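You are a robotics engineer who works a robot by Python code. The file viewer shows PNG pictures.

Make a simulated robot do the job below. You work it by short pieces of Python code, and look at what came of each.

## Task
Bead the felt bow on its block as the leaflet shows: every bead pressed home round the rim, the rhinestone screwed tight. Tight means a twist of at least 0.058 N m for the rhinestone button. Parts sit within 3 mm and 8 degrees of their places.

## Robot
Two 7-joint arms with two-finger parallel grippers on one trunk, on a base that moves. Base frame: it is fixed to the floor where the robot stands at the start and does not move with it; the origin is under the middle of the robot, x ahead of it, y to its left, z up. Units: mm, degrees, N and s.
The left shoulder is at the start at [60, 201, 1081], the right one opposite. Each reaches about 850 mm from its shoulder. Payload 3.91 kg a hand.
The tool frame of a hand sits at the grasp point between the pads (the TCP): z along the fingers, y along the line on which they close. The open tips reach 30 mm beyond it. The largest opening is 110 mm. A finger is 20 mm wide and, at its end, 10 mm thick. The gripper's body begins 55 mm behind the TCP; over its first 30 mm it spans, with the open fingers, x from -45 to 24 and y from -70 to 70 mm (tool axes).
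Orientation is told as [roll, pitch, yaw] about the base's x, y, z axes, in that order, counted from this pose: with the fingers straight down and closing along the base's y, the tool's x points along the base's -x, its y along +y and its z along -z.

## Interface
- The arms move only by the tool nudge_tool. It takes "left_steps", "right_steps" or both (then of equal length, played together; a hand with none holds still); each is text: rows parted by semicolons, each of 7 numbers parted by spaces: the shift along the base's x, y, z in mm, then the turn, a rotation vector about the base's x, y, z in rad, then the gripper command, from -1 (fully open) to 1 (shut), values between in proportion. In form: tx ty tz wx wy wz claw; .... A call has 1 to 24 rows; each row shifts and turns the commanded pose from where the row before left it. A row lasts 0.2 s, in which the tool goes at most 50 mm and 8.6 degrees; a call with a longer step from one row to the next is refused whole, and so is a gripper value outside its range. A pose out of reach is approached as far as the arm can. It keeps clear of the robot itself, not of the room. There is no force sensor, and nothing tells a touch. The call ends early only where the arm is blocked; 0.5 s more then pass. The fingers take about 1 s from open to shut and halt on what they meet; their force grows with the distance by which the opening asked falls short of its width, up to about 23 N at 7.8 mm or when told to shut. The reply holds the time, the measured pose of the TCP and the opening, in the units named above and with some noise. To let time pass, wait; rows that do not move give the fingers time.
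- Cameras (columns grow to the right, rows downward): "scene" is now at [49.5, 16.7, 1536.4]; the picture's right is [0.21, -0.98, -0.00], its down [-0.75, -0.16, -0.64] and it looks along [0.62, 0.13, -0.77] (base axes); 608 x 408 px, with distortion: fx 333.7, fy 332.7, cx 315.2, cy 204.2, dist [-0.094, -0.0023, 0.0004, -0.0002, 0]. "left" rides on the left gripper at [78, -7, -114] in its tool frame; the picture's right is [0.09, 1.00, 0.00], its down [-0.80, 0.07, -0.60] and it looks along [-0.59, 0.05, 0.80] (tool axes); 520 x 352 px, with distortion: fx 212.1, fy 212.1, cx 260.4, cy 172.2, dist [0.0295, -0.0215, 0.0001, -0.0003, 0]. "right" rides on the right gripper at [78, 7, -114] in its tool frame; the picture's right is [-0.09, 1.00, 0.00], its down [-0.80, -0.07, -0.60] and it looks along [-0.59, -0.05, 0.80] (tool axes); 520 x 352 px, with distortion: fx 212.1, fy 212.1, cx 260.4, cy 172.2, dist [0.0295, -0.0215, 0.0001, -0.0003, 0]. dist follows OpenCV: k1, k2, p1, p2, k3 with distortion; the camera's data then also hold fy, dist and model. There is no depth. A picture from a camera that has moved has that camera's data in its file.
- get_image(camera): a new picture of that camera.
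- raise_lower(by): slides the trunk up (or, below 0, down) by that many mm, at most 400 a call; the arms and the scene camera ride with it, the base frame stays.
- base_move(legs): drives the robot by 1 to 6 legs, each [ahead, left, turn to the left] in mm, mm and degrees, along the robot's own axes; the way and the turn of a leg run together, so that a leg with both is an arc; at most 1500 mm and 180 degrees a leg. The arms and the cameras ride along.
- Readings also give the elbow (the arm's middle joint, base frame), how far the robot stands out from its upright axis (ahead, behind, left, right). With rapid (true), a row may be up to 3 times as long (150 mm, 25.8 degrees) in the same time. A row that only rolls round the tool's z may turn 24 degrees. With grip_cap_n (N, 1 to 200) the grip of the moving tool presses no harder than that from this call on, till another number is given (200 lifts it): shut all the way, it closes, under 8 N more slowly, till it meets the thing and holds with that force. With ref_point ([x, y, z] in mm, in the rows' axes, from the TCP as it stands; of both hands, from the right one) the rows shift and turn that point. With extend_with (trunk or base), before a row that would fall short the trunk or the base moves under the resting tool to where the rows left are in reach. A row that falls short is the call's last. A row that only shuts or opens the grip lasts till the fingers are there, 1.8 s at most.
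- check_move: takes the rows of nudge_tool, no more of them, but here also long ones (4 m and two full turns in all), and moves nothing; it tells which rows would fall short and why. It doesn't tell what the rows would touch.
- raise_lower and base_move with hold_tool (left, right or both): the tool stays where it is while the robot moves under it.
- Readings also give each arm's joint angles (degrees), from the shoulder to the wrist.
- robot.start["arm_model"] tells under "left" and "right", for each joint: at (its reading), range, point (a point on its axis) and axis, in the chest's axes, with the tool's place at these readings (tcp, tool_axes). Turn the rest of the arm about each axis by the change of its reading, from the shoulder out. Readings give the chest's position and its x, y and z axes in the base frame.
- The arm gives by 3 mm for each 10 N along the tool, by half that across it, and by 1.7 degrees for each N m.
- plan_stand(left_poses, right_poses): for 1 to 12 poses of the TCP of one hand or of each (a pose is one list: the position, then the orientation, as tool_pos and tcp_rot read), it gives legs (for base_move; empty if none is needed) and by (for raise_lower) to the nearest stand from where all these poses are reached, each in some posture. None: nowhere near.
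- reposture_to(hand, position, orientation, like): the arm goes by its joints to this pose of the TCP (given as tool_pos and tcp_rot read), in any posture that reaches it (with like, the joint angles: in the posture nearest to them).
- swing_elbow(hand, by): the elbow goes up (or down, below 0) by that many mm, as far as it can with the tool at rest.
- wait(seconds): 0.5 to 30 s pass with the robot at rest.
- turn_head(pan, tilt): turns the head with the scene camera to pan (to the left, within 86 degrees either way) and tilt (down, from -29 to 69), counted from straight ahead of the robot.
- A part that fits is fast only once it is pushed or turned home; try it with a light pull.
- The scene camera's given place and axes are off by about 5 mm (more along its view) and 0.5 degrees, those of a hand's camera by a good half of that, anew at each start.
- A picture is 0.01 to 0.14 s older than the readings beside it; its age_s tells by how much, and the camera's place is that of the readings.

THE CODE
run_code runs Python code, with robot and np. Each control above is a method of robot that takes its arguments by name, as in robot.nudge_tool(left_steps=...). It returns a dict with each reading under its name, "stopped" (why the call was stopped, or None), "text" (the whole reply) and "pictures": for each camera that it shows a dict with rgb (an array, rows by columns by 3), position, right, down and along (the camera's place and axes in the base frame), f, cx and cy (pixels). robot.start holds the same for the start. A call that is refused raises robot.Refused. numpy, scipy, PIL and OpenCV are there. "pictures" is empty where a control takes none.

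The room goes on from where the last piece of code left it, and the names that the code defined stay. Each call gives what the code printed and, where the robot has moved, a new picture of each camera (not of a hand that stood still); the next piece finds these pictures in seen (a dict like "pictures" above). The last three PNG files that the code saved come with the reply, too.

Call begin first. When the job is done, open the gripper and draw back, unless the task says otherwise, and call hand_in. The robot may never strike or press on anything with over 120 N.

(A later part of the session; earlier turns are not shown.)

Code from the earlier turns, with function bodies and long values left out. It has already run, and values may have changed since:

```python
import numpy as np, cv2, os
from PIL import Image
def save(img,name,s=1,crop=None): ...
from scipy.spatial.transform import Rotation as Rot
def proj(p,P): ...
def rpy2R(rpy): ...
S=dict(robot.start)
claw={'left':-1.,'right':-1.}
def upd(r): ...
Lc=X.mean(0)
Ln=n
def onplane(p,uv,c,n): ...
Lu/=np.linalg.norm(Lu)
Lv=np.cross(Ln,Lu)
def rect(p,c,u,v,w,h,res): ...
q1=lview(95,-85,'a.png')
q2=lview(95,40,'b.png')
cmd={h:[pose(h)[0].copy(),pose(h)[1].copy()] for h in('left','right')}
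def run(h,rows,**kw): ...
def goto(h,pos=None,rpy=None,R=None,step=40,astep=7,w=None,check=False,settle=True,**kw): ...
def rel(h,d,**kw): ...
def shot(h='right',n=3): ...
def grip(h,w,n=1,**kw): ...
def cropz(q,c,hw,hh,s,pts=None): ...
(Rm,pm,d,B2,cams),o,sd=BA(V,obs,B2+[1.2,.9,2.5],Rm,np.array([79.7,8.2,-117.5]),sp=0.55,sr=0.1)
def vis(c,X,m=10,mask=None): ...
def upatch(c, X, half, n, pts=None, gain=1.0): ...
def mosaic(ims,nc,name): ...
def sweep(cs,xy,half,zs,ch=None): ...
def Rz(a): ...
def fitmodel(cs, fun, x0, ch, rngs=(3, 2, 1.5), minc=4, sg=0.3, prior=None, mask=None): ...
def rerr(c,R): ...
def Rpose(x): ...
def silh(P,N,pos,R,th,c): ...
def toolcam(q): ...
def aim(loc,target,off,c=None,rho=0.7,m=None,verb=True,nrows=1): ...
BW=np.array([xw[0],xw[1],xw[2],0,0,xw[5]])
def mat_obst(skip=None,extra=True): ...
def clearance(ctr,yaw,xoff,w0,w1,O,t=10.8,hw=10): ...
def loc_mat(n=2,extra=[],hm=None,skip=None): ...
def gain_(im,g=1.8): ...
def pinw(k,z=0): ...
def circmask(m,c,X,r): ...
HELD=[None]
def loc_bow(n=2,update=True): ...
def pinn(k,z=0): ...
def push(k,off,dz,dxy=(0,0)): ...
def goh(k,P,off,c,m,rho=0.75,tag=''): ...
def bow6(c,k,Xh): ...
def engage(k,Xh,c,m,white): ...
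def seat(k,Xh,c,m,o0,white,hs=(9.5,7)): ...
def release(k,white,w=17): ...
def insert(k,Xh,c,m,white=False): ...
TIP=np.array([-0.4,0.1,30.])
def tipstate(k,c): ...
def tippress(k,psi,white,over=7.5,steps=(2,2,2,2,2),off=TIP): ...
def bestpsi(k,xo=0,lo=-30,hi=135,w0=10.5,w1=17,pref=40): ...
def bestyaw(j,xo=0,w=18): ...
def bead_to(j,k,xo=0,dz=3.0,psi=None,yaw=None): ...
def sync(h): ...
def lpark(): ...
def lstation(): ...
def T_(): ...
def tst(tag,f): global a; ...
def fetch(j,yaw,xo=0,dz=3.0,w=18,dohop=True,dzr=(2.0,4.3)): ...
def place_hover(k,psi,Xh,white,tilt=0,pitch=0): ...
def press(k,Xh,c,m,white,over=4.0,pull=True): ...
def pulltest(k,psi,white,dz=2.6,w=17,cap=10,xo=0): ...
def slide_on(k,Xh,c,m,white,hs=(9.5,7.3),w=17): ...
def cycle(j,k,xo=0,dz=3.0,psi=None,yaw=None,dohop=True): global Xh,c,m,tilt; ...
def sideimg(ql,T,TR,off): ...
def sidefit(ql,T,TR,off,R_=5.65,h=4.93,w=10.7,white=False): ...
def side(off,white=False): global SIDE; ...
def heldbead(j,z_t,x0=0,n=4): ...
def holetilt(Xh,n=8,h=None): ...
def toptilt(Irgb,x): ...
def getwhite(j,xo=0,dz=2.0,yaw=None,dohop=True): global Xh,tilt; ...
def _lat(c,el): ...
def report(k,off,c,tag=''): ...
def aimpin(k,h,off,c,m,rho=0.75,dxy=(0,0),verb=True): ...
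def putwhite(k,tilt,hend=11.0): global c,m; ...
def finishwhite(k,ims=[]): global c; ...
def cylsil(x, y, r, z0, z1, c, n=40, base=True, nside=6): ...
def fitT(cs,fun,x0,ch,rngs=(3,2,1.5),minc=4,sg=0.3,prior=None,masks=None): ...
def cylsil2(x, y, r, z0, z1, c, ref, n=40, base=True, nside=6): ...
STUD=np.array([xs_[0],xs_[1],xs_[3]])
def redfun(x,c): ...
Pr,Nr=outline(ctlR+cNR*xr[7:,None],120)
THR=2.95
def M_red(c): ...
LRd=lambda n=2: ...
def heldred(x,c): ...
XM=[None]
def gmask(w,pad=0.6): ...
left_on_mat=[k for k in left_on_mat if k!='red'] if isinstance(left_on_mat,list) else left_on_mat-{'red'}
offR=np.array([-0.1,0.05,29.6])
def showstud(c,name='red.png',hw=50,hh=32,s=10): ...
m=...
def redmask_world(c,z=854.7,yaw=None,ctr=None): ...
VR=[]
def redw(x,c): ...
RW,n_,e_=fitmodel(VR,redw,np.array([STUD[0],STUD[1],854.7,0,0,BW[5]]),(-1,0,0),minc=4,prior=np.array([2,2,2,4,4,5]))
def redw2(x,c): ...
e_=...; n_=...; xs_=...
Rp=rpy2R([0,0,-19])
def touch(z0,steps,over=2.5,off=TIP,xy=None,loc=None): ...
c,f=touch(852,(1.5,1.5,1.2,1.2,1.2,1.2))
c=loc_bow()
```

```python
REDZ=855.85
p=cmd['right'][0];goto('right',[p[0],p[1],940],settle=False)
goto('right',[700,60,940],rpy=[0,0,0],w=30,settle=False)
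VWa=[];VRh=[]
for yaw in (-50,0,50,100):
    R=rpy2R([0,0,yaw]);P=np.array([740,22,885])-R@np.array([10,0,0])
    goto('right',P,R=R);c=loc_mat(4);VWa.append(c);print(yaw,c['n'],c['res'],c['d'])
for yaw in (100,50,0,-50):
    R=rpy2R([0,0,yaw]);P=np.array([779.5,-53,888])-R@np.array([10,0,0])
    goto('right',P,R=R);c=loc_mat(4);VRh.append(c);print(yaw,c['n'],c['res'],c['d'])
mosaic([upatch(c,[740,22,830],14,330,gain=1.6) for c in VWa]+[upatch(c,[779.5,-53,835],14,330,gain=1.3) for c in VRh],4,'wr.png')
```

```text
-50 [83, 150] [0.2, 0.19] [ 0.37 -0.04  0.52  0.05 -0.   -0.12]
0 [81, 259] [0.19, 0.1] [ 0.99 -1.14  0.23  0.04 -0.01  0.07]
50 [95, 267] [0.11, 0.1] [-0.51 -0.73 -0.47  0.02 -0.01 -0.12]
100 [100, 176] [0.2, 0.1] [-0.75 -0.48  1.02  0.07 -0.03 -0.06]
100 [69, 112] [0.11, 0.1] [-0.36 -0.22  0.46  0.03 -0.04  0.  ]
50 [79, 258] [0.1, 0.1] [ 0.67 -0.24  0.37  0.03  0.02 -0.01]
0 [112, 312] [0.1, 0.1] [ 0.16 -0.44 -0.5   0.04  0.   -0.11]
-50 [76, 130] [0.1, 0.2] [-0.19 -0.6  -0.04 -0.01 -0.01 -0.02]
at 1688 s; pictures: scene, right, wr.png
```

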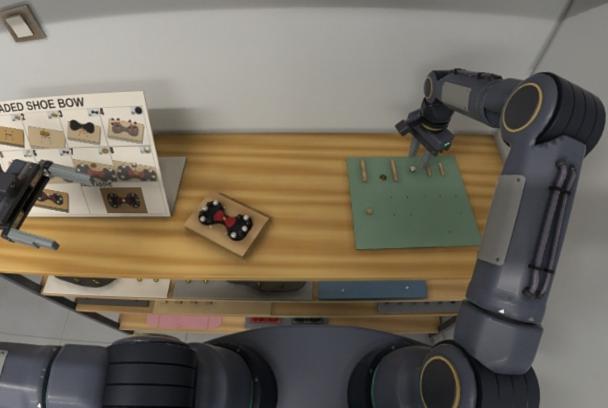

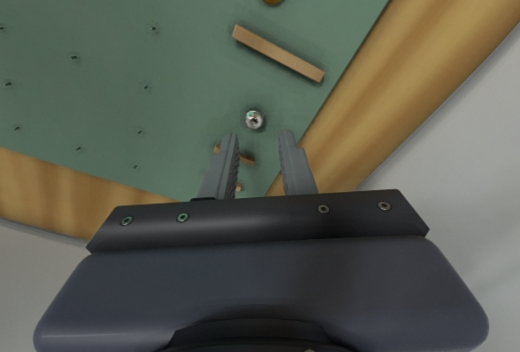

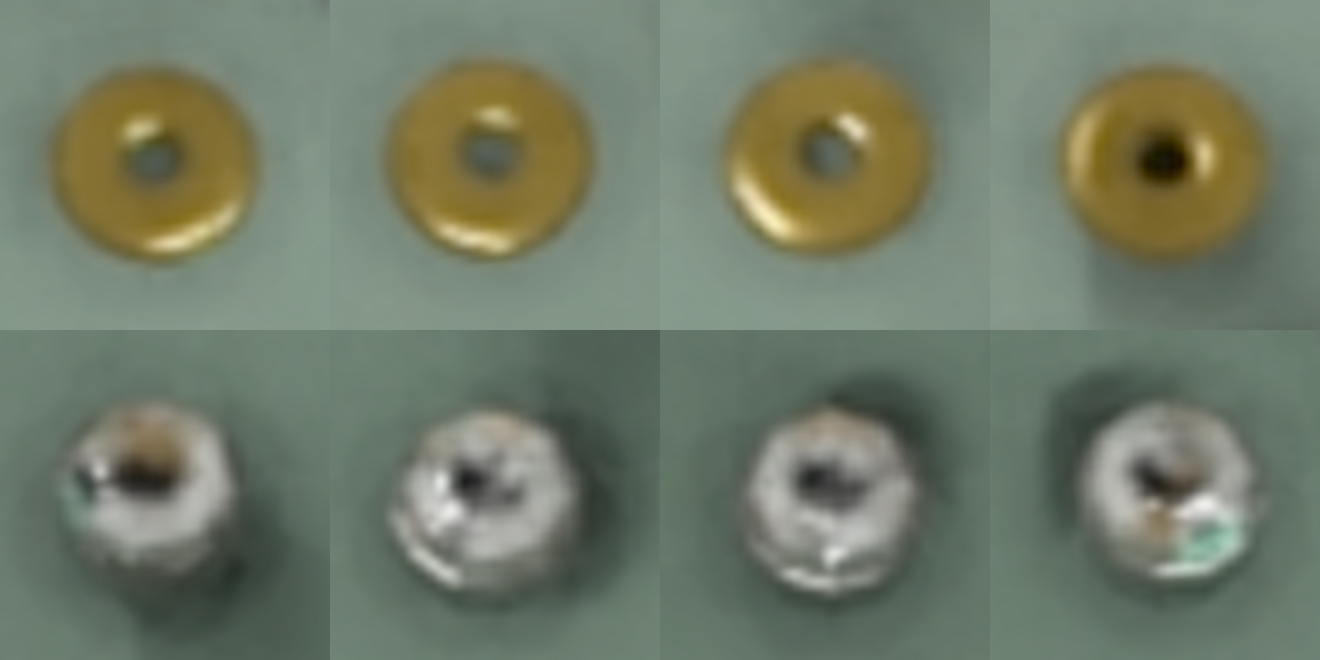

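```python
CW=VWa+[c for c in cams if vis(c,np.array([740,22,830.]),10) and np.linalg.norm(c['position']-[740,22,830])<300];print(len(CW))
wch=(-0.8,0,1)
xw_,n_,e_=fitT(CW,lambda x,c:cylsil2(x[0],x[1],x[2],x[4],x[3],c,(740,22),n=32,nside=0+1),[740,22,8.6,830.7,829],wch,prior=np.array([2,2,1,2,2]));print(xw_,n_,e_)
XW=xw_.copy()
CRh=VRh+[c for c in cams if vis(c,np.array([779.5,-53,835.]),10) and np.linalg.norm(c['position']-[779.5,-53,835])<330];print(len(CRh))
xh_,n_,e_=fitT(CRh,lambda x,c:cylsil2(x[0],x[1],x[2],x[4],x[3],c,(779.5,-53),n=32,nside=3),[779.5,-53,7.3,837,829],(-1,1,0),minc=2,prior=np.array([2,2,1,3,3]));print(xh_,n_,e_)
mosaic([upatch(c,[740,22,830],14,200,gain=1.6,pts=cylsil2(*xw_[[0,1,2,4,3]],c,(740,22),n=16,nside=1)[0]) for c in CW[:12]],6,'w.png')
mosaic([upatch(c,[779.5,-53,835],14,250,gain=1.3,pts=cylsil2(*xh_[[0,1,2,4,3]],c,(779.5,-53),n=16,nside=1)[0]) for c in CRh[:15]],5,'r.png')
print([round(float(np.degrees(np.arctan2(np.hypot(*(c['position']-[779.5,-53,835])[:2]),c['position'][2]-835)))) for c in CRh])
for yaw in range(-60,121,15): print(yaw,round(clearance(XW[:2],yaw,0,17,26,mat_obst('washer')),1),round(clearance(xh_[:2],yaw,0,14,24,mat_obst('rhine')),1))
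```

```text
16
[740.66  22.36   8.74 830.38 829.77] 544 0.099
21
[778.18 -53.45   8.03 837.41 836.04] 702 0.252
[22, 22, 22, 23, 31, 30, 23, 30, 27, 27, 55, 45, 53, 20, 44, 30, 54, 28, 18, 19, 35]
-60 10.9 21.5
-45 5.2 17.4
-30 2.3 14.6
-15 1.1 13.6
0 1.7 14.2
15 2.4 15.0
30 1.1 13.6
45 1.6 14.0
60 3.8 16.0
75 7.6 19.5
90 12.7 24.5
105 15.8 26.8
120 10.9 21.5
at 1688 s; pictures: w.png, r.png
```

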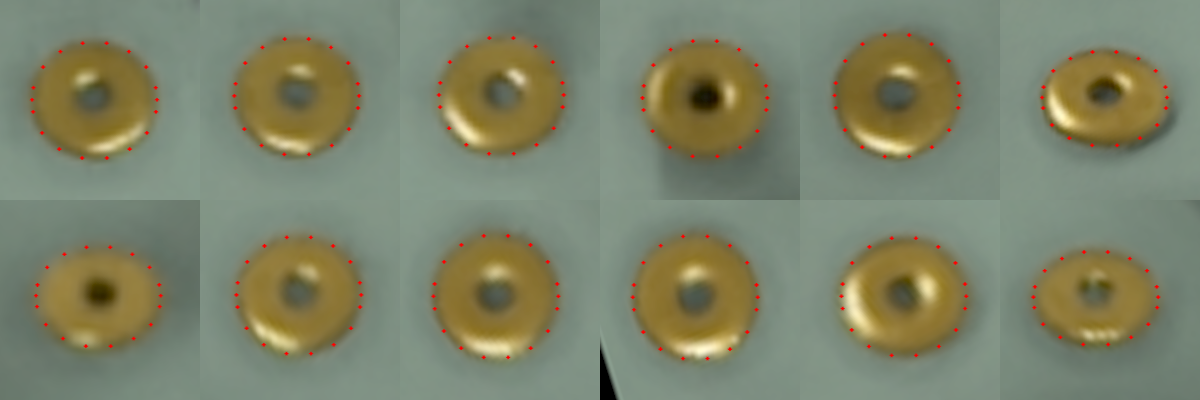

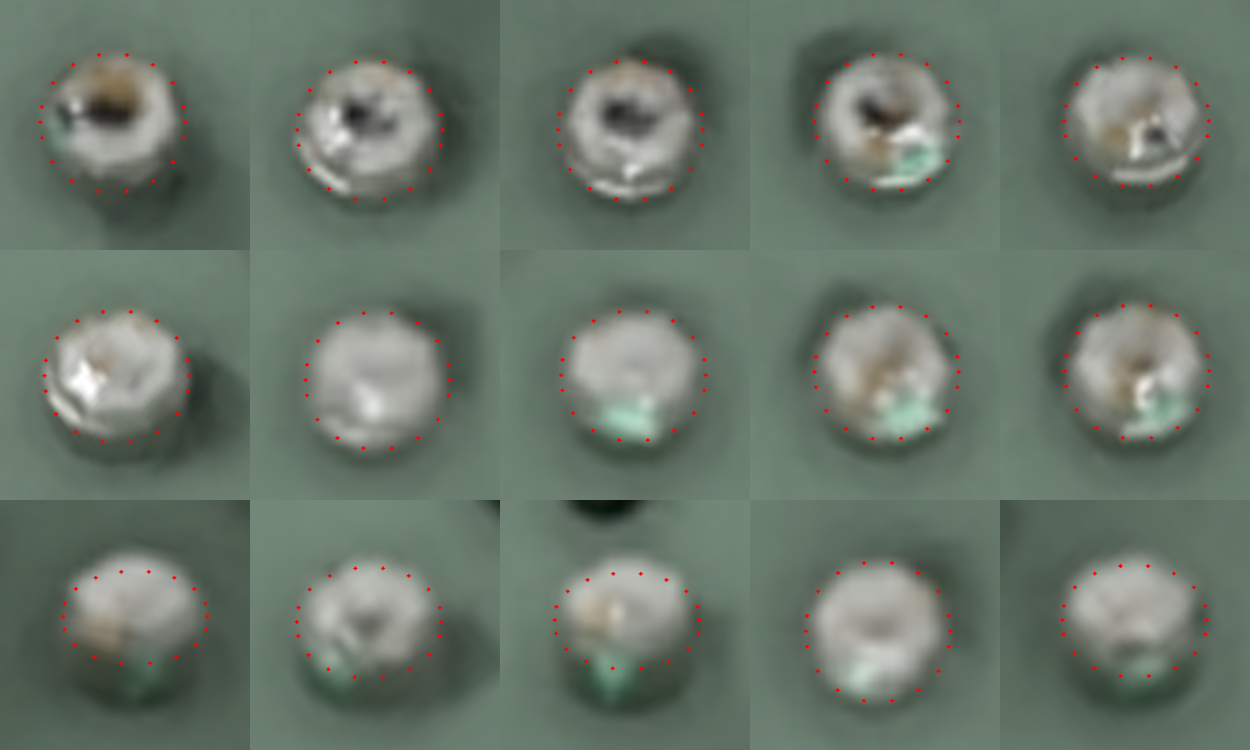

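```python
def M_wash(c):
    P,N,T=cylsil2(XW[0],XW[1],XW[2],XW[4],XW[3],c,XW[:2],n=32,nside=1);return P,N,wch,0.35,4,T
LW=lambda n=2: loc_mat(n,[M_wash])
p=cmd['right'][0];goto('right',[p[0],p[1],900],settle=False)
goto('right',[760,-10,900],rpy=[0,0,25],settle=False)
Rg=rpy2R([0,0,100]);goto('right',[XW[0],XW[1],895],R=Rg,w=25,settle=False);goto('right',[XW[0],XW[1],828.7+30+18],step=15)
c=LW();m=(c['T']-cmd['right'][0])*0.8;print(np.degrees(rerr(c,Rg)))
for h in (10,5,2.2):
    c=aim(LW,[XW[0],XW[1],828.7+h],TIP,c,m=m,rho=0.75);m=0.5*(m+c['T']-cmd['right'][0])
for i in range(5):
    c=aim(LW,[XW[0],XW[1],829.1],TIP,c,m=m,rho=0.75);m=0.6*m+0.4*(c['T']-cmd['right'][0])
    if abs(c['err'][2])<0.3 and np.abs(c['err'][:2]).max()<0.8: break
Image.fromarray(gain_(cropz(c,(260,143),50,30,10,pts=proj(c,M_wash(c)[0][::2])),1.4)).save('w.png')
```

```text
[0.05 0.08 0.34]
aim [740.66  22.36 838.7 ] d [-0.59 -0.53 -5.45] -> pos-target [0.49 0.33 0.75] true-cmd [ 1.2   0.58 -1.8 ] [70, 171, 34] [0.19, 0.1, 0.1] w 25.4
aim [740.66  22.36 833.7 ] d [-0.42 -0.28 -5.71] -> pos-target [0.38 0.17 0.96] true-cmd [ 1.51  0.64 -0.88] [67, 146, 34] [0.19, 0.1, 0.1] w 25.4
aim [740.66  22.36 830.9 ] d [-0.3  -0.14 -3.62] -> pos-target [-0.08 -0.3  -0.79] true-cmd [ 1.35  0.37 -1.81] [65, 136, 34] [0.2, 0.1, 0.1] w 25.4
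aim [740.66  22.36 829.1 ] d [ 0.1   0.29 -1.06] -> pos-target [ 0.63  0.41 -0.15] true-cmd [ 1.96  0.8  -1.92] [64, 137, 34] [0.2, 0.1, 0.1] w 25.4
at 1700 s; pictures: scene, right, w.png
```

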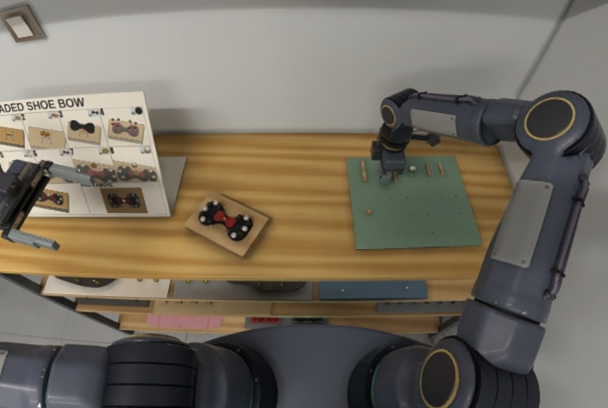

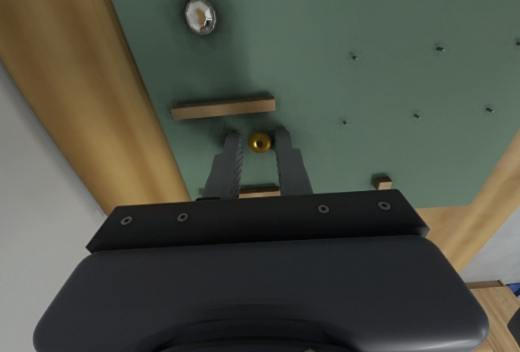

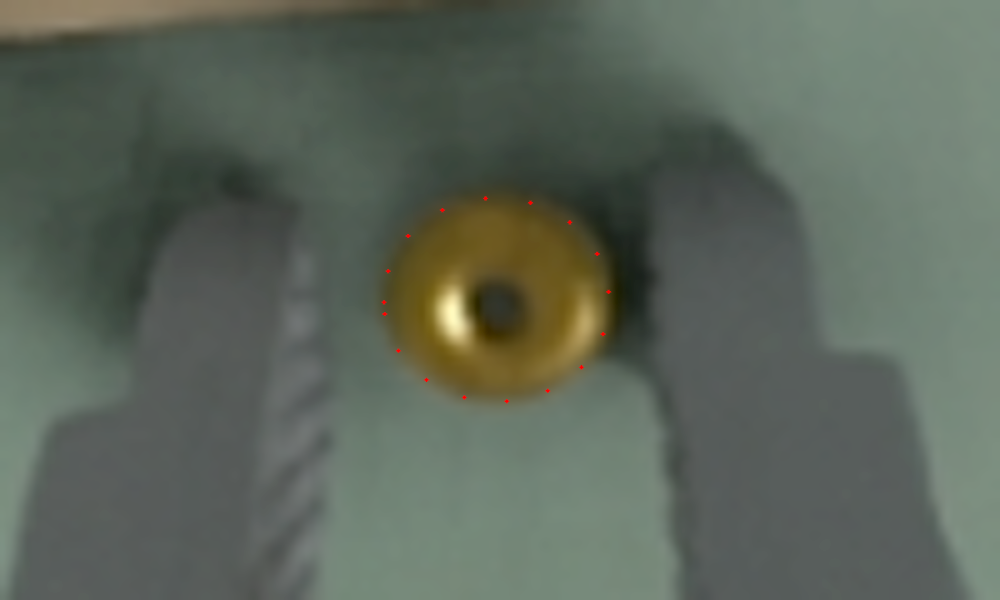

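```python
print('w',grip('right',0,grip_cap_n=3));upd(robot.wait(seconds=1));print(S['right_width'])
print('w',grip('right',0,grip_cap_n=8))
c=LW();print(c['T']+c['TR']@TIP,c['n'],c['res']);cg=c
rel('right',[0,0,14],step=5)
q=shot(n=6);tc=toolcam(q)
def ringsil(x,c,r,n=32):
    # thin ring with centre x[:3] and tilt x[3:5] in the tool frame
    R=Rot.from_euler('xy',x[3:5],degrees=True).as_matrix();th=(np.arange(n)+.5)/n*2*np.pi;N=np.c_[np.cos(th),np.sin(th),np.zeros(n)]@R.T;T=np.c_[-np.sin(th),np.cos(th),np.zeros(n)]@R.T
    return x[:3]+r*N,N,T
hw_,n_,e_=fitT([tc],lambda x,c:ringsil(x,c,8.85),[-0.4,0.1,28.7,0,0],wch,prior=np.array([2,2,0.4,8,8]),masks=[gmask(q['w']+1)]);print(hw_,n_,e_,q['w'])
mosaic([gain_(cropz(k,(260,143),40,22,12,pts=proj(tc,ringsil(hw_,tc,8.85)[0][::2])),1.4) for k in (cg,q)],1,'w.png')
```

```text
w 17.3
17.3
w 17.3
[740.79  22.82 828.37] [64, 130, 20] [0.19, 0.1, 0.59]
[-0.89  0.1  28.71 -0.38 -0.11] 22 0.053 17.3
at 1705 s; pictures: scene, right, w.png
```

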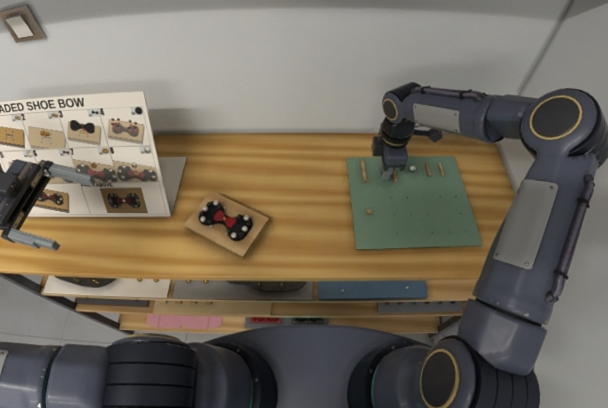

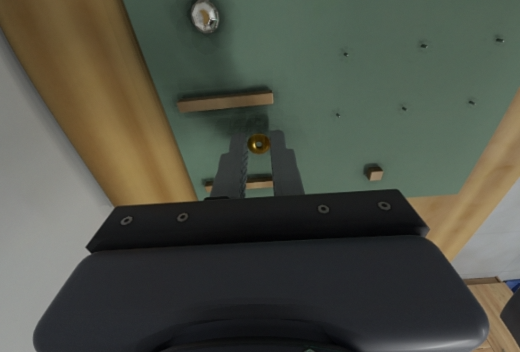

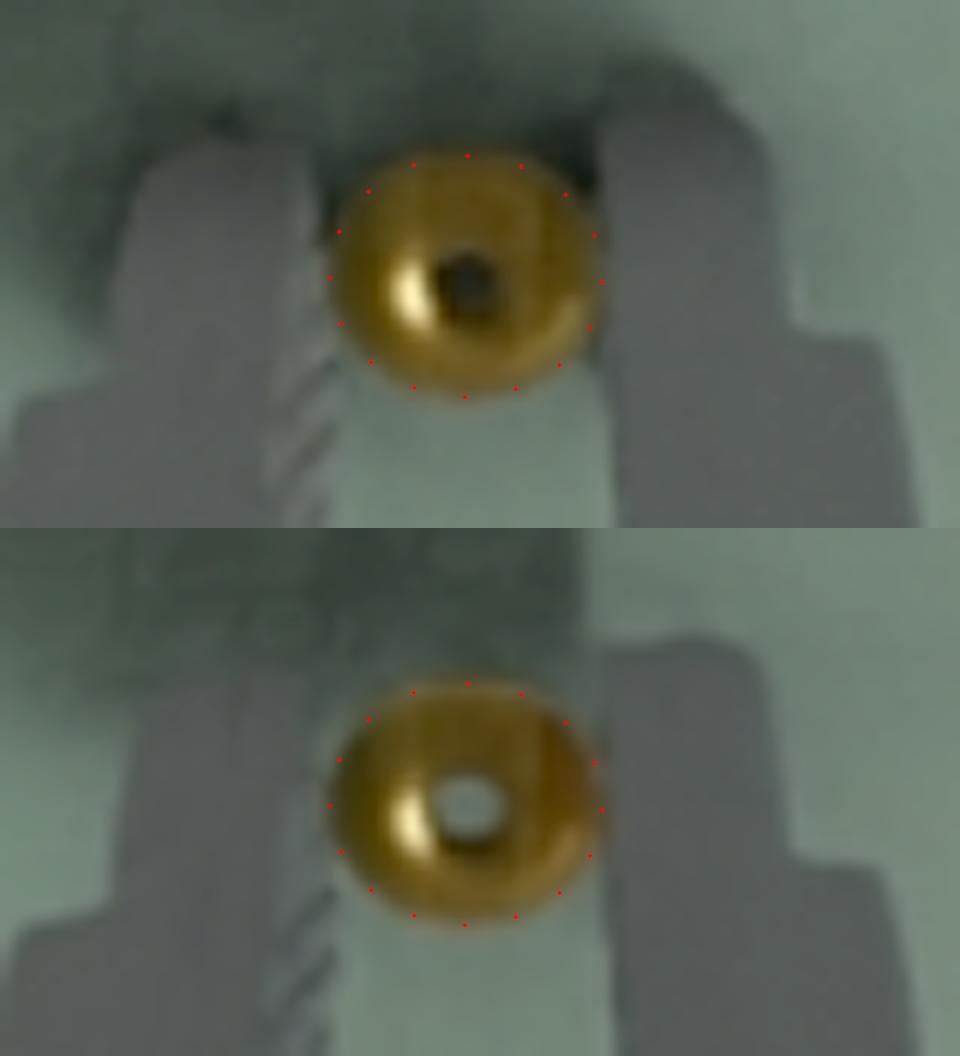

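```python
left_on_mat=[k for k in left_on_mat if k!='washer']
offW=np.array([-0.85,0.1,30.0]);HELD[0]=(np.array([-0.85,0.1,28.6]),10.5)
p=cmd['right'][0];goto('right',[p[0],p[1],935],step=15,settle=False)
goto('right',[600,300,935],rpy=[0,0,71],step=25,settle=False)
def measure_stud(yaws,zb,z=912,xo=28,ch=(0,-1,0),name='stud.png',base=True):
    V=[]
    for yaw in yaws:
        R=rpy2R([0,0,yaw]);P=np.array([STUD[0],STUD[1],z])-R@np.array([xo,0,0])
        goto('right',P,R=R,step=25);c=loc_bow(n=4);V.append(c);print(yaw,c['n'],c['res'],BW[[0,1,5]])
    x,n_,e_=fitT(V,lambda x,c:cylsil2(x[0],x[1],x[2],x[4],x[3],c,STUD[:2],n=24,base=base),[*STUD[:2],1.9,864,zb],ch,prior=np.array([2,2,.1,.5,.5]));print(x,n_,e_)
    mosaic([upatch(c,[*STUD[:2],860],12,400,pts=cylsil2(x[0],x[1],x[2],x[4],x[3],c,STUD[:2],n=12,nside=2)[0],gain=1.5) for c in V],len(V),name)
    return x,V
x_,V_=measure_stud((71,26,-19),856.1,z=905)
STUD[:2]=x_[:2]
```

```text
71 [80, 103] [0.11, 0.09] [545.33 382.95 -19.18]
26 [96, 120] [0.09, 0.1] [545.26 382.72 -19.28]
-19 [111, 139] [0.11, 0.11] [545.31 382.84 -19.15]
[544.59 382.42   1.9  863.59 856.75] 108 0.177
at 1716 s; pictures: scene, right, stud.png
```

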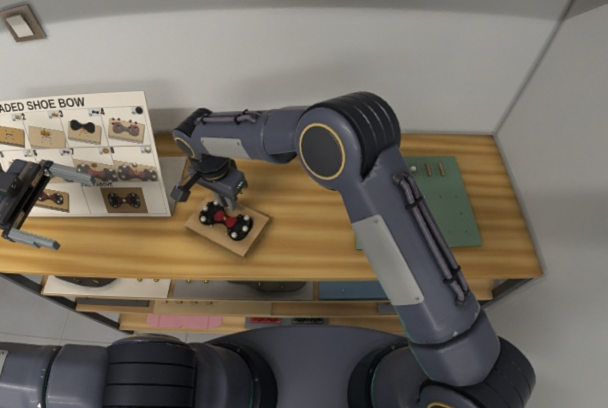

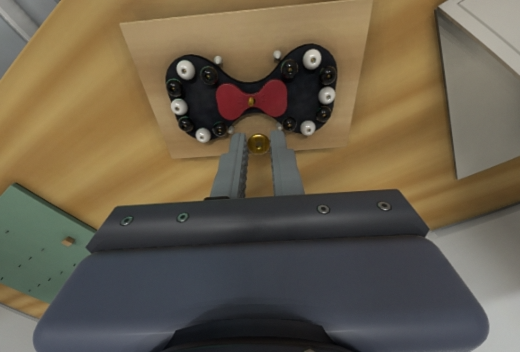

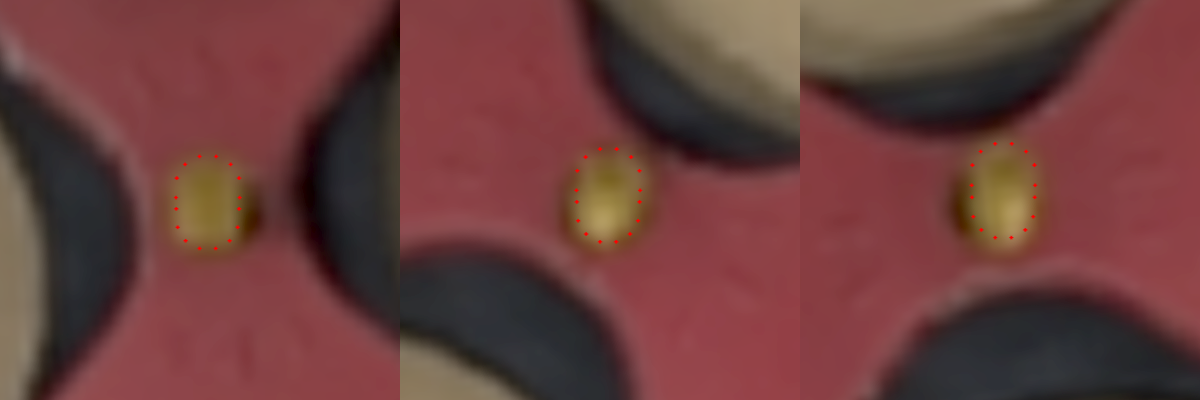

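```python
Rp=rpy2R([0,0,-19]);goto('right',[STUD[0],STUD[1],905]-Rp@np.array([offW[0],0,0]),R=Rp,step=15)
c=loc_bow();m=(c['T']-cmd['right'][0])*0.8
c=aim(loc_bow,[STUD[0],STUD[1],869.5],offW,c,m=m,rho=0.75);m=0.5*(m+c['T']-cmd['right'][0])
for i in range(8):
    c=aim(loc_bow,[STUD[0],STUD[1],866.0],offW,c,m=m,rho=0.75);m=0.6*m+0.4*(c['T']-cmd['right'][0])
    if np.linalg.norm(c['err'][:2])<0.4: break
mz=m[2];ca=c
c=aim(loc_bow,[STUD[0],STUD[1],863.3],offW,c,m=m,rho=0.75)
def studpic(c): return gain_(cropz(c,(260,140),40,22,12,pts=proj(c,[[STUD[0],STUD[1],864],[STUD[0],STUD[1],855.85]])),1.4)
mosaic([studpic(ca),studpic(c)],1,'w.png')
```

```text
aim [544.59 382.42 869.5 ] d [-0.96 -2.52 -4.24] -> pos-target [-0.34  0.02 -1.15] true-cmd [ 0.67  2.53 -2.41] [87, 155] [0.09, 0.11] w 17.3
aim [544.59 382.42 866.  ] d [ 0.32  0.03 -2.52] -> pos-target [ 0.73 -0.88  0.52] true-cmd [ 1.42  1.6  -1.72] [90, 154] [0.09, 0.1] w 17.3
aim [544.59 382.42 866.  ] d [-0.64  0.77 -0.52] -> pos-target [ 0.47  0.09 -0.36] true-cmd [ 1.79  1.8  -2.09] [89, 153] [0.1, 0.1] w 17.3
aim [544.59 382.42 866.  ] d [-0.35 -0.13  0.31] -> pos-target [-0.06 -0.22 -0.2 ] true-cmd [ 1.62  1.61 -2.24] [86, 156] [0.1, 0.11] w 17.3
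aim [544.59 382.42 863.3 ] d [ 0.1   0.17 -2.55] -> pos-target [-0.13 -0.3   0.54] true-cmd [ 1.45  1.37 -1.64] [91, 154] [0.1, 0.19] w 17.3
at 1723 s; pictures: scene, right, w.png
```

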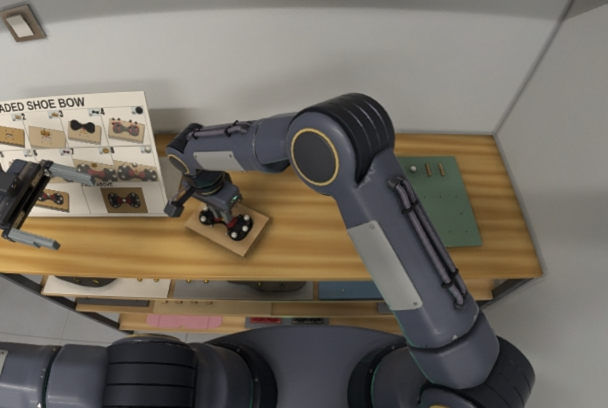

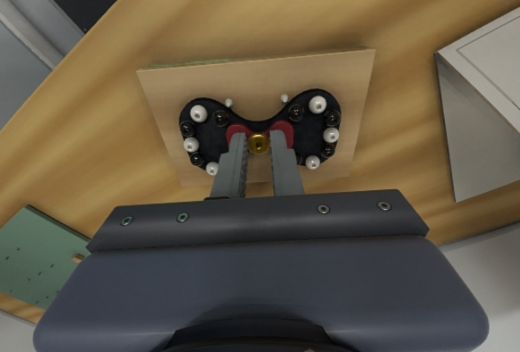

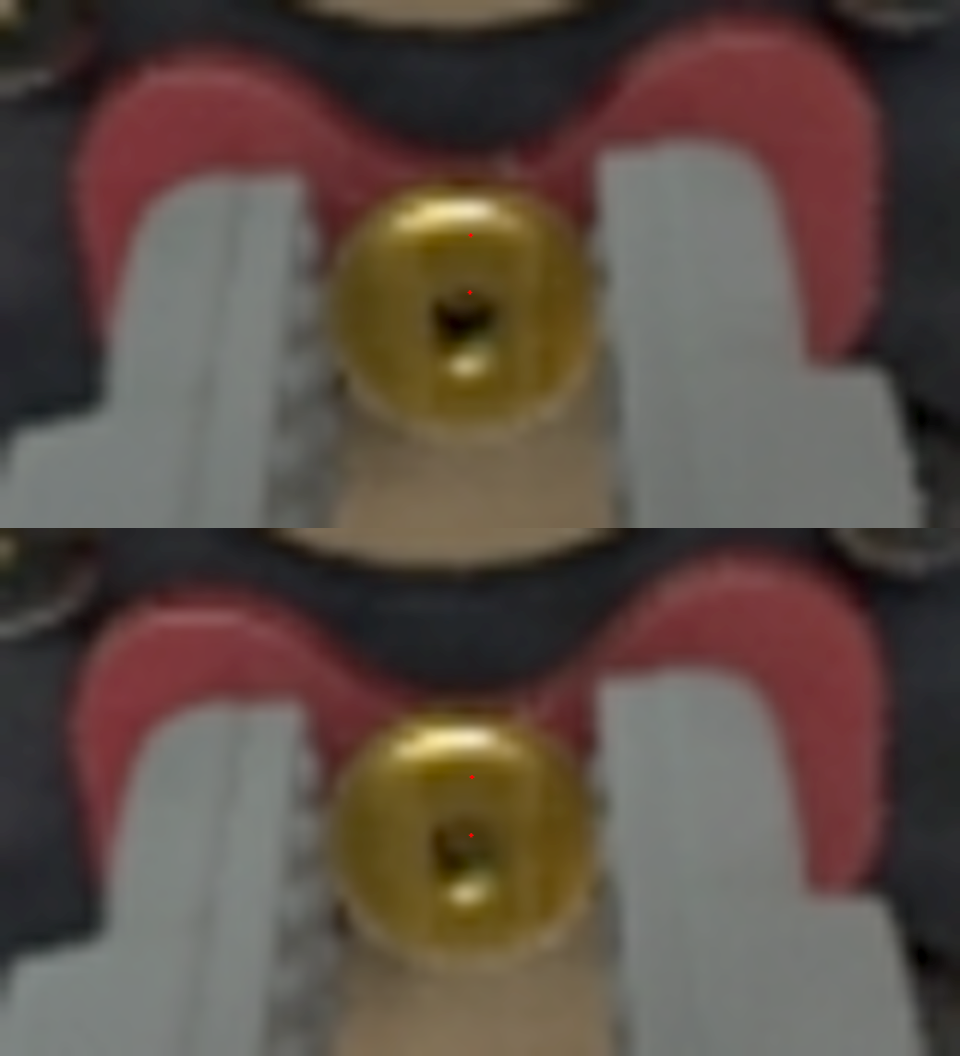

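```python
c=aim(loc_bow,[STUD[0],STUD[1],862.2],offW,c,m=m,rho=0.5);ca=c
if c['err'][2]<0.9:
    c=aim(loc_bow,[STUD[0],STUD[1],860.0],offW,c,m=m,rho=0.5)
mosaic([studpic(ca),studpic(c)],1,'w.png')
```

```text
aim [544.59 382.42 862.2 ] d [ 0.13  0.08 -1.45] -> pos-target [ 0.78 -0.24 -0.21] true-cmd [ 2.22  1.35 -2.04] [92, 154] [0.11, 0.11] w 17.3
aim [544.59 382.42 860.  ] d [-0.39  0.01 -2.  ] -> pos-target [-0.27 -0.44  0.08] true-cmd [ 1.57  1.13 -1.95] [86, 155] [0.1, 0.18] w 17.3
at 1725 s; pictures: scene, right, w.png
```

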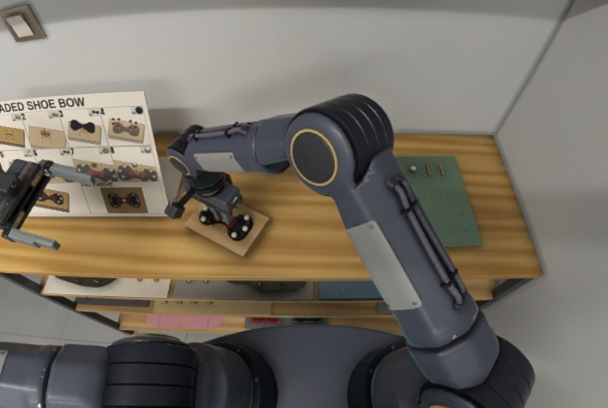

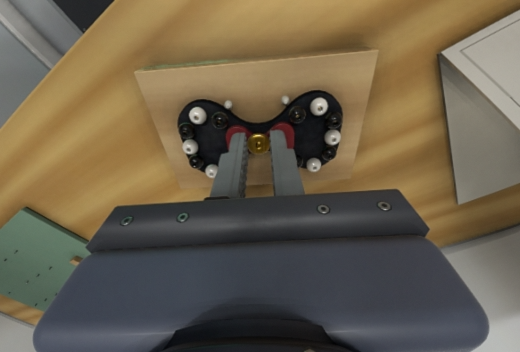

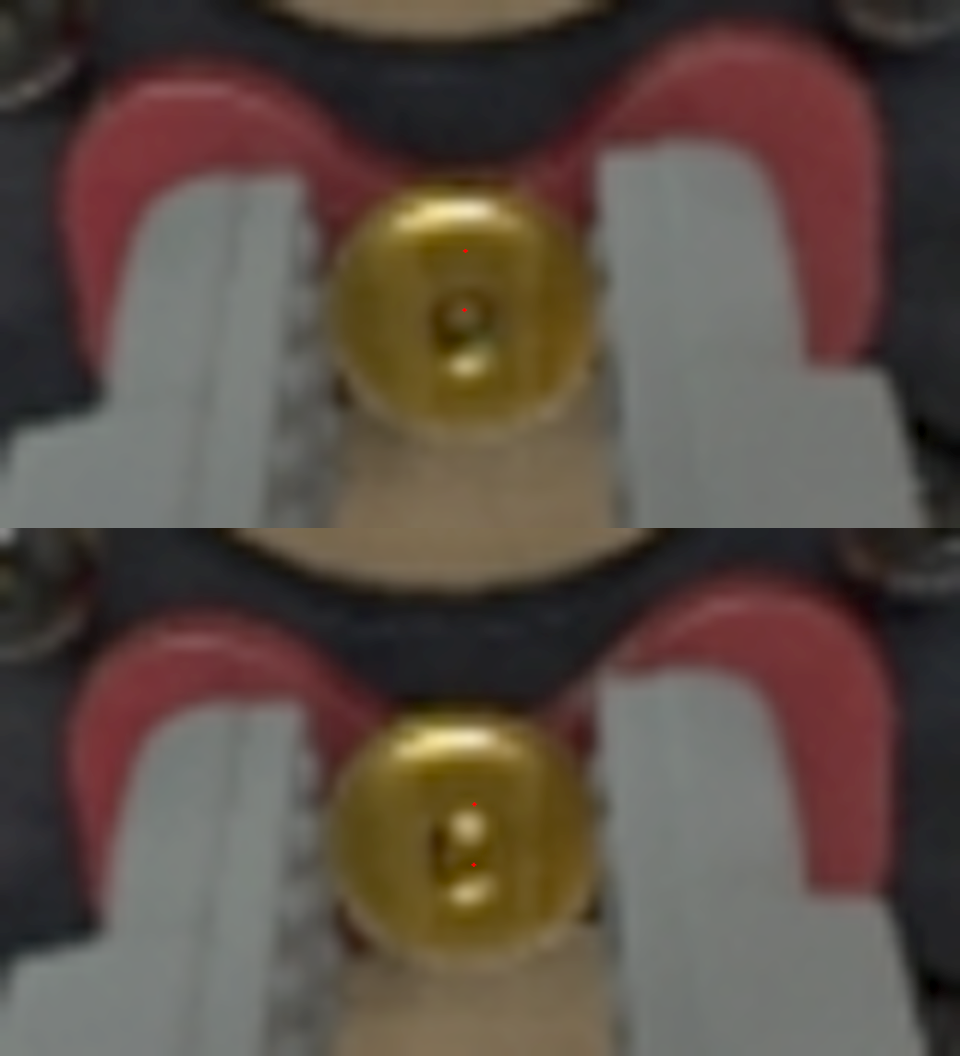

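```python
for z in (858,856.5):
    c=aim(loc_bow,[STUD[0],STUD[1],z],offW,c,m=m,rho=0.6);m=0.6*m+0.4*(c['T']-cmd['right'][0])
if c['err'][2]>0.7: c=aim(loc_bow,[STUD[0],STUD[1],856.3],offW,c,m=m,rho=0.6)
ca=c
grip('right',24);cb=loc_bow();rel('right',[0,0,22],step=7);HELD[0]=None
V=[]
for yaw in (-19,26,71,116):
    R=rpy2R([0,0,yaw]);P=np.array([STUD[0],STUD[1],906])-R@np.array([22,0,0])
    goto('right',P,R=R,step=25);c=loc_bow(n=6);V.append(c);print(yaw,c['n'],c['res'],BW[[0,1,5]])
VWS=V
mosaic([studpic(ca),studpic(cb)],1,'w.png')
mosaic([upatch(c,[*STUD[:2],859],14,330,gain=1.4) for c in V]+[upatch(c,[*STUD[:2],859],40,330,gain=1.4) for c in V],4,'stud.png')
```

```text
aim [544.59 382.42 858.  ] d [ 0.32  0.17 -2.05] -> pos-target [-0.35 -0.53  0.19] true-cmd [ 1.17  0.87 -1.79] [87, 156] [0.09, 0.18] w 17.3
aim [544.59 382.42 856.5 ] d [ 0.28  0.31 -1.64] -> pos-target [-0.41 -0.58 -0.14] true-cmd [ 0.83  0.53 -1.98] [87, 154] [0.1, 0.11] w 17.3
-19 [116, 158] [0.11, 0.11] [545.32 382.78 -19.19]
26 [105, 124] [0.1, 0.1] [545.27 382.69 -19.25]
71 [87, 102] [0.1, 0.11] [545.21 383.02 -19.23]
116 [126, 118] [0.12, 0.19] [544.95 382.62 -19.2 ]
at 1737 s; pictures: scene, right, w.png, stud.png
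```

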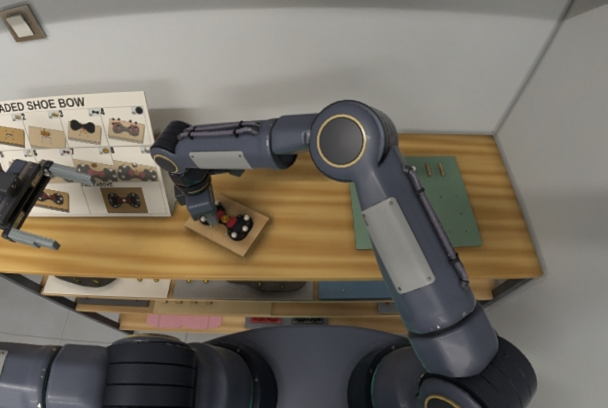

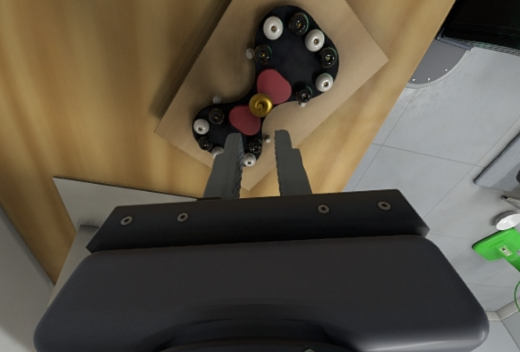

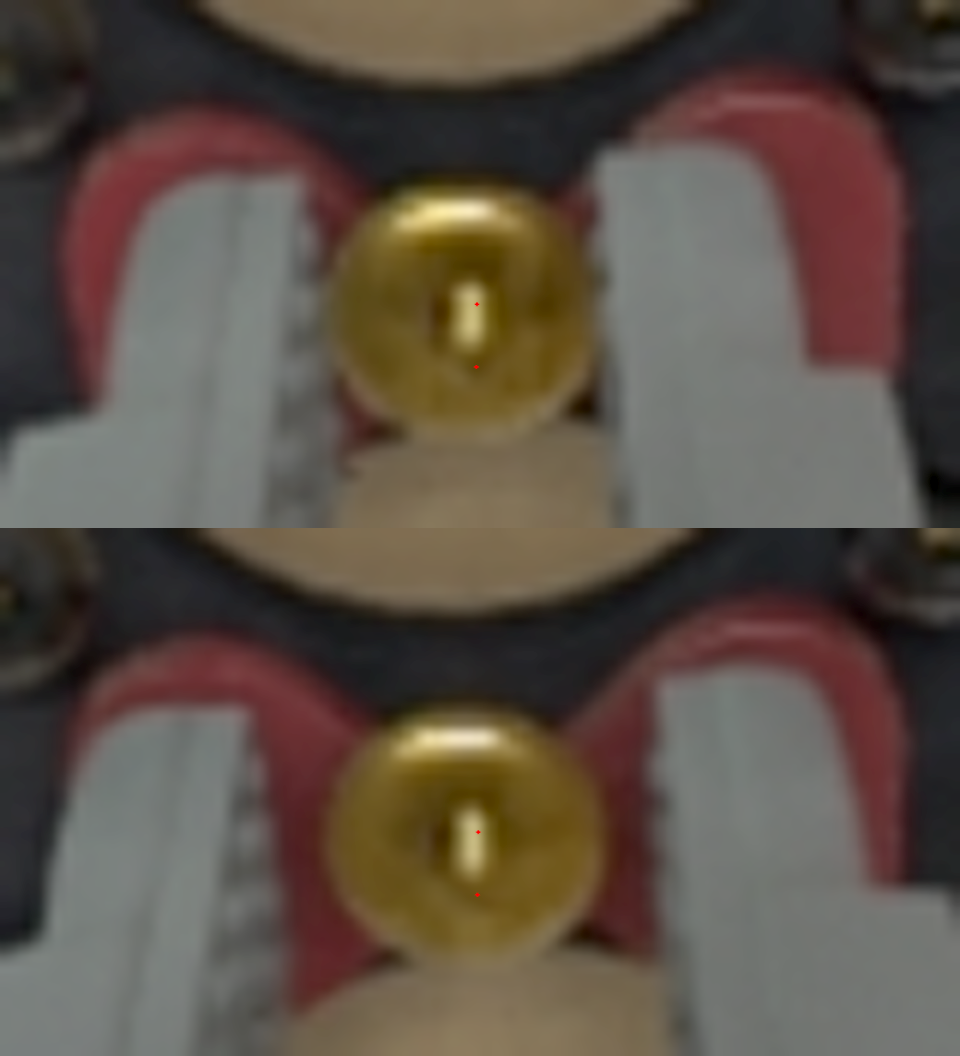

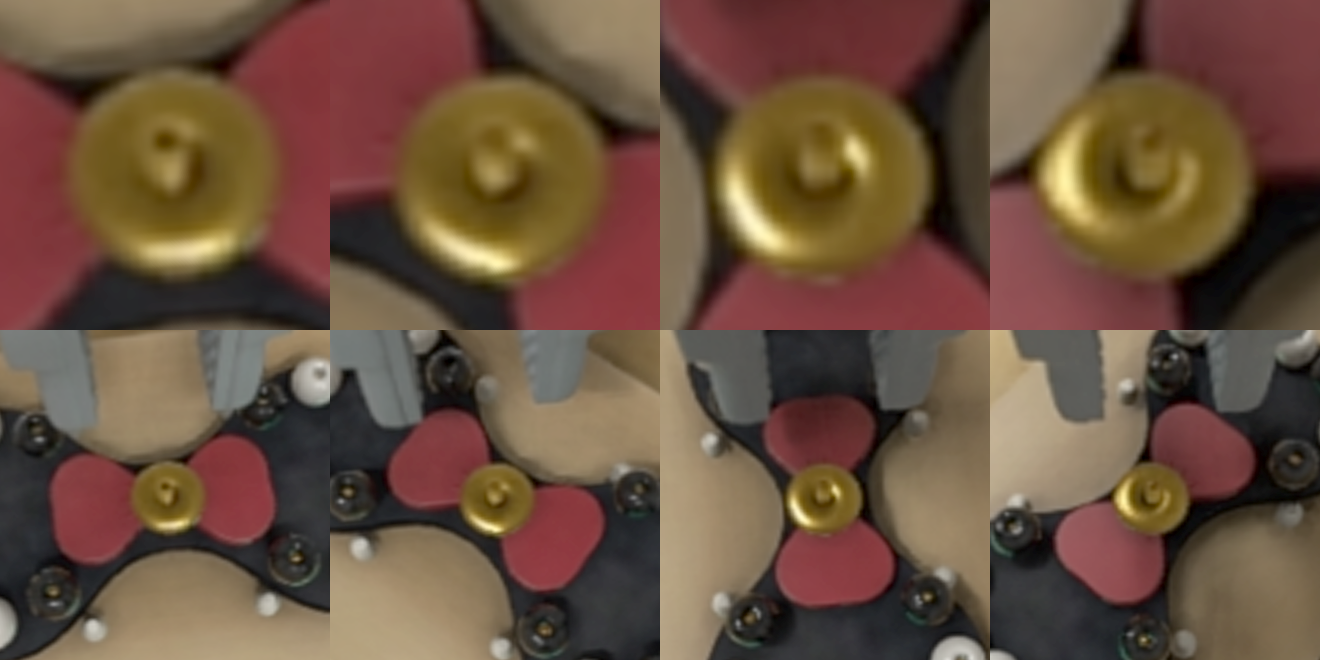

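```python
def washw(x,c): return cylsil2(x[0],x[1],x[2],x[3]-0.3,x[3]+0.3,c,STUD[:2],n=32,nside=1)
xw2,n_,e_=fitT(VWS,washw,[*STUD[:2],8.75,857.3],(0,-1,1),prior=np.array([2,2,.3,1.5]));print(xw2,n_,e_)
x_,n_,e_=fitmodel(VWS,redw2,np.array([545,383,855.9,0,0,BW[5],2,0]),(-1,0.7,0.3),minc=4,prior=np.array([2,2,1,1,1,5,3,.5]));print('red',x_,n_,e_)
print(os.getcwd(),sorted(os.listdir('.')))
print(Lc,Ln,Lu,Lv)
for nme in ('q1','q2','q3','q4'):
    q=globals()[nme];print(nme,type(q),q['position'] if isinstance(q,dict) else None)
```

```text
[544.2  381.76   8.75 857.69] 136 0.103
red [545.24 382.78 856.19  -0.19  -0.04 -19.4    1.54   0.17] 423 0.11314611657744818
/workdir/runs/start0 ['.link', '.mark', '.new', '.shown', 'a.png', 'a1.png', 'b.png', 'c.png', 'l.png', 'now.json', 'p12.png', 'p5.png', 'pics', 'printed.txt', 'r.png', 'red.png', 's.png', 'stud.png', 'w.png', 'wr.png']
[580.77 723.94 957.26] [-0.85 -0.18  0.5 ] [ 0.21 -0.98  0.  ] [0.49 0.1  0.86]
q1 <class 'dict'> [376.  580.9 960. ]
q2 <class 'dict'> [ 440.4  586.9 1069.6]
q3 <class 'dict'> [ 415.   744.2 1081.4]
q4 <class 'dict'> [361.5 745.6 991.6]
at 1737 s; pictures: none, as the robot has not moved
```

```python
for i,(nme,q) in enumerate((('q1',q1),('q2',q2))):
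    cc=onplane(q,np.array([260,120.]),Lc,Ln) if True else None
    save(rect(q,cc,Lu,Lv,280,190,4.5),'l%d.png'%i)
```

```text
at 1737 s; pictures: l0.png, l1.png
```

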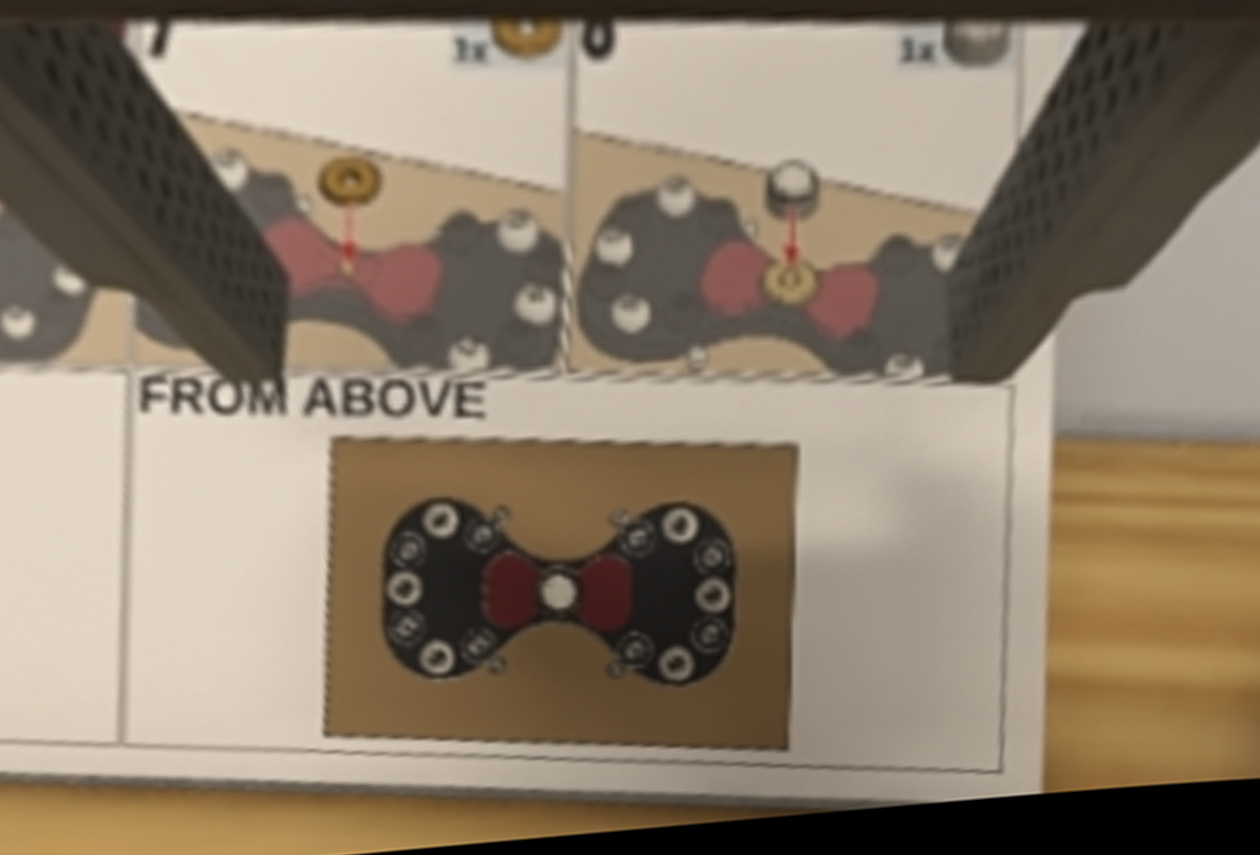

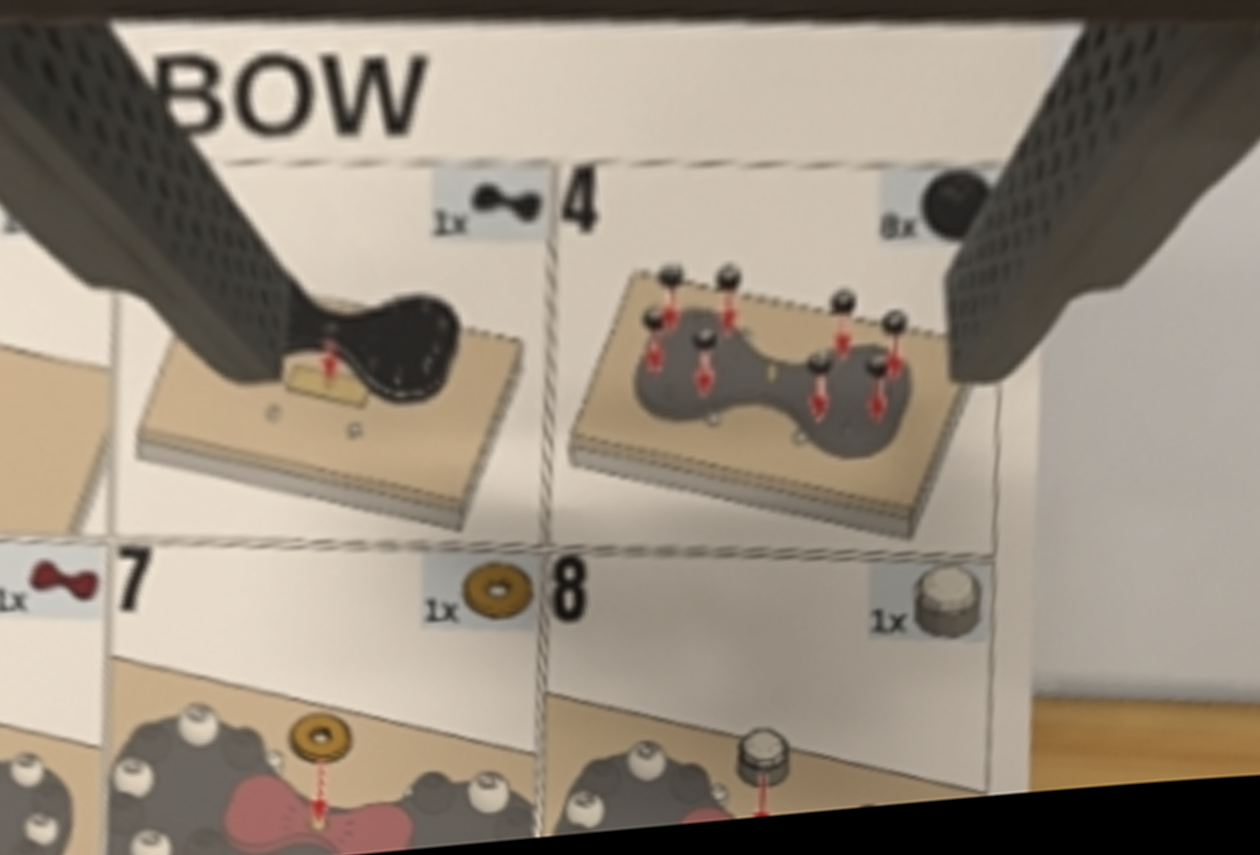

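```python
STUD[:2]=(544.1,382.2);XH=np.array([778.2,-53.45])
p=cmd['right'][0];goto('right',[p[0],p[1],935],settle=False)
Rg=rpy2R([0,0,100]);goto('right',[740,20,935],R=Rg,settle=False,w=25)
goto('right',[XH[0],XH[1],915],settle=False);goto('right',[XH[0],XH[1],828.7+30+22],step=15)
c=loc_mat();m=(c['T']-cmd['right'][0])*0.8;print(np.degrees(rerr(c,Rg)))
for h in (14,8):
    c=aim(loc_mat,[XH[0],XH[1],828.7+h],TIP,c,m=m,rho=0.75);m=0.5*(m+c['T']-cmd['right'][0])
for i in range(4):
    c=aim(loc_mat,[XH[0],XH[1],828.7+4.5],TIP,c,m=m,rho=0.75);m=0.6*m+0.4*(c['T']-cmd['right'][0])
    if abs(c['err'][2])<0.5 and np.abs(c['err'][:2]).max()<0.6: break
c=loc_mat(8)
Image.fromarray(gain_(cropz(c,(260,143),40,26,13,pts=proj(c,cylsil2(*XH,7.75,828.7,836.7,c,XH,n=16,nside=1)[0])),1.4)).save('r.png')
```

```text
[-0.1  -0.18 -0.03]
aim [778.2  -53.45 842.7 ] d [-2.16 -1.97 -5.89] -> pos-target [-0.27 -0.68  0.14] true-cmd [ 2.17  0.86 -1.97] [67, 161] [0.11, 0.1] w 24.3
aim [778.2  -53.45 836.7 ] d [ 0.29  0.62 -6.17] -> pos-target [-0.44 -0.97 -0.32] true-cmd [ 1.7  -0.05 -2.27] [65, 138] [0.1, 0.1] w 24.3
aim [778.2  -53.45 833.2 ] d [ 0.39  0.83 -3.23] -> pos-target [-0.79  0.64  0.63] true-cmd [ 0.97  0.73 -1.59] [62, 138] [0.19, 0.1] w 24.3
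aim [778.2  -53.45 833.2 ] d [ 0.65 -0.6  -0.56] -> pos-target [ 0.06  0.03 -0.71] true-cmd [ 1.17  0.73 -2.37] [62, 137] [0.15, 0.1] w 24.3
aim [778.2  -53.45 833.2 ] d [-0.11 -0.01  0.64] -> pos-target [ 0.81  0.85 -0.31] true-cmd [ 2.03  1.56 -2.6 ] [60, 138] [0.19, 0.1] w 24.3
aim [778.2  -53.45 833.2 ] d [-0.71 -0.71  0.23] -> pos-target [-0.26  0.25  0.15] true-cmd [ 1.67  1.68 -2.37] [62, 137] [0.1, 0.1] w 24.3
at 1749 s; pictures: scene, right, r.png
```

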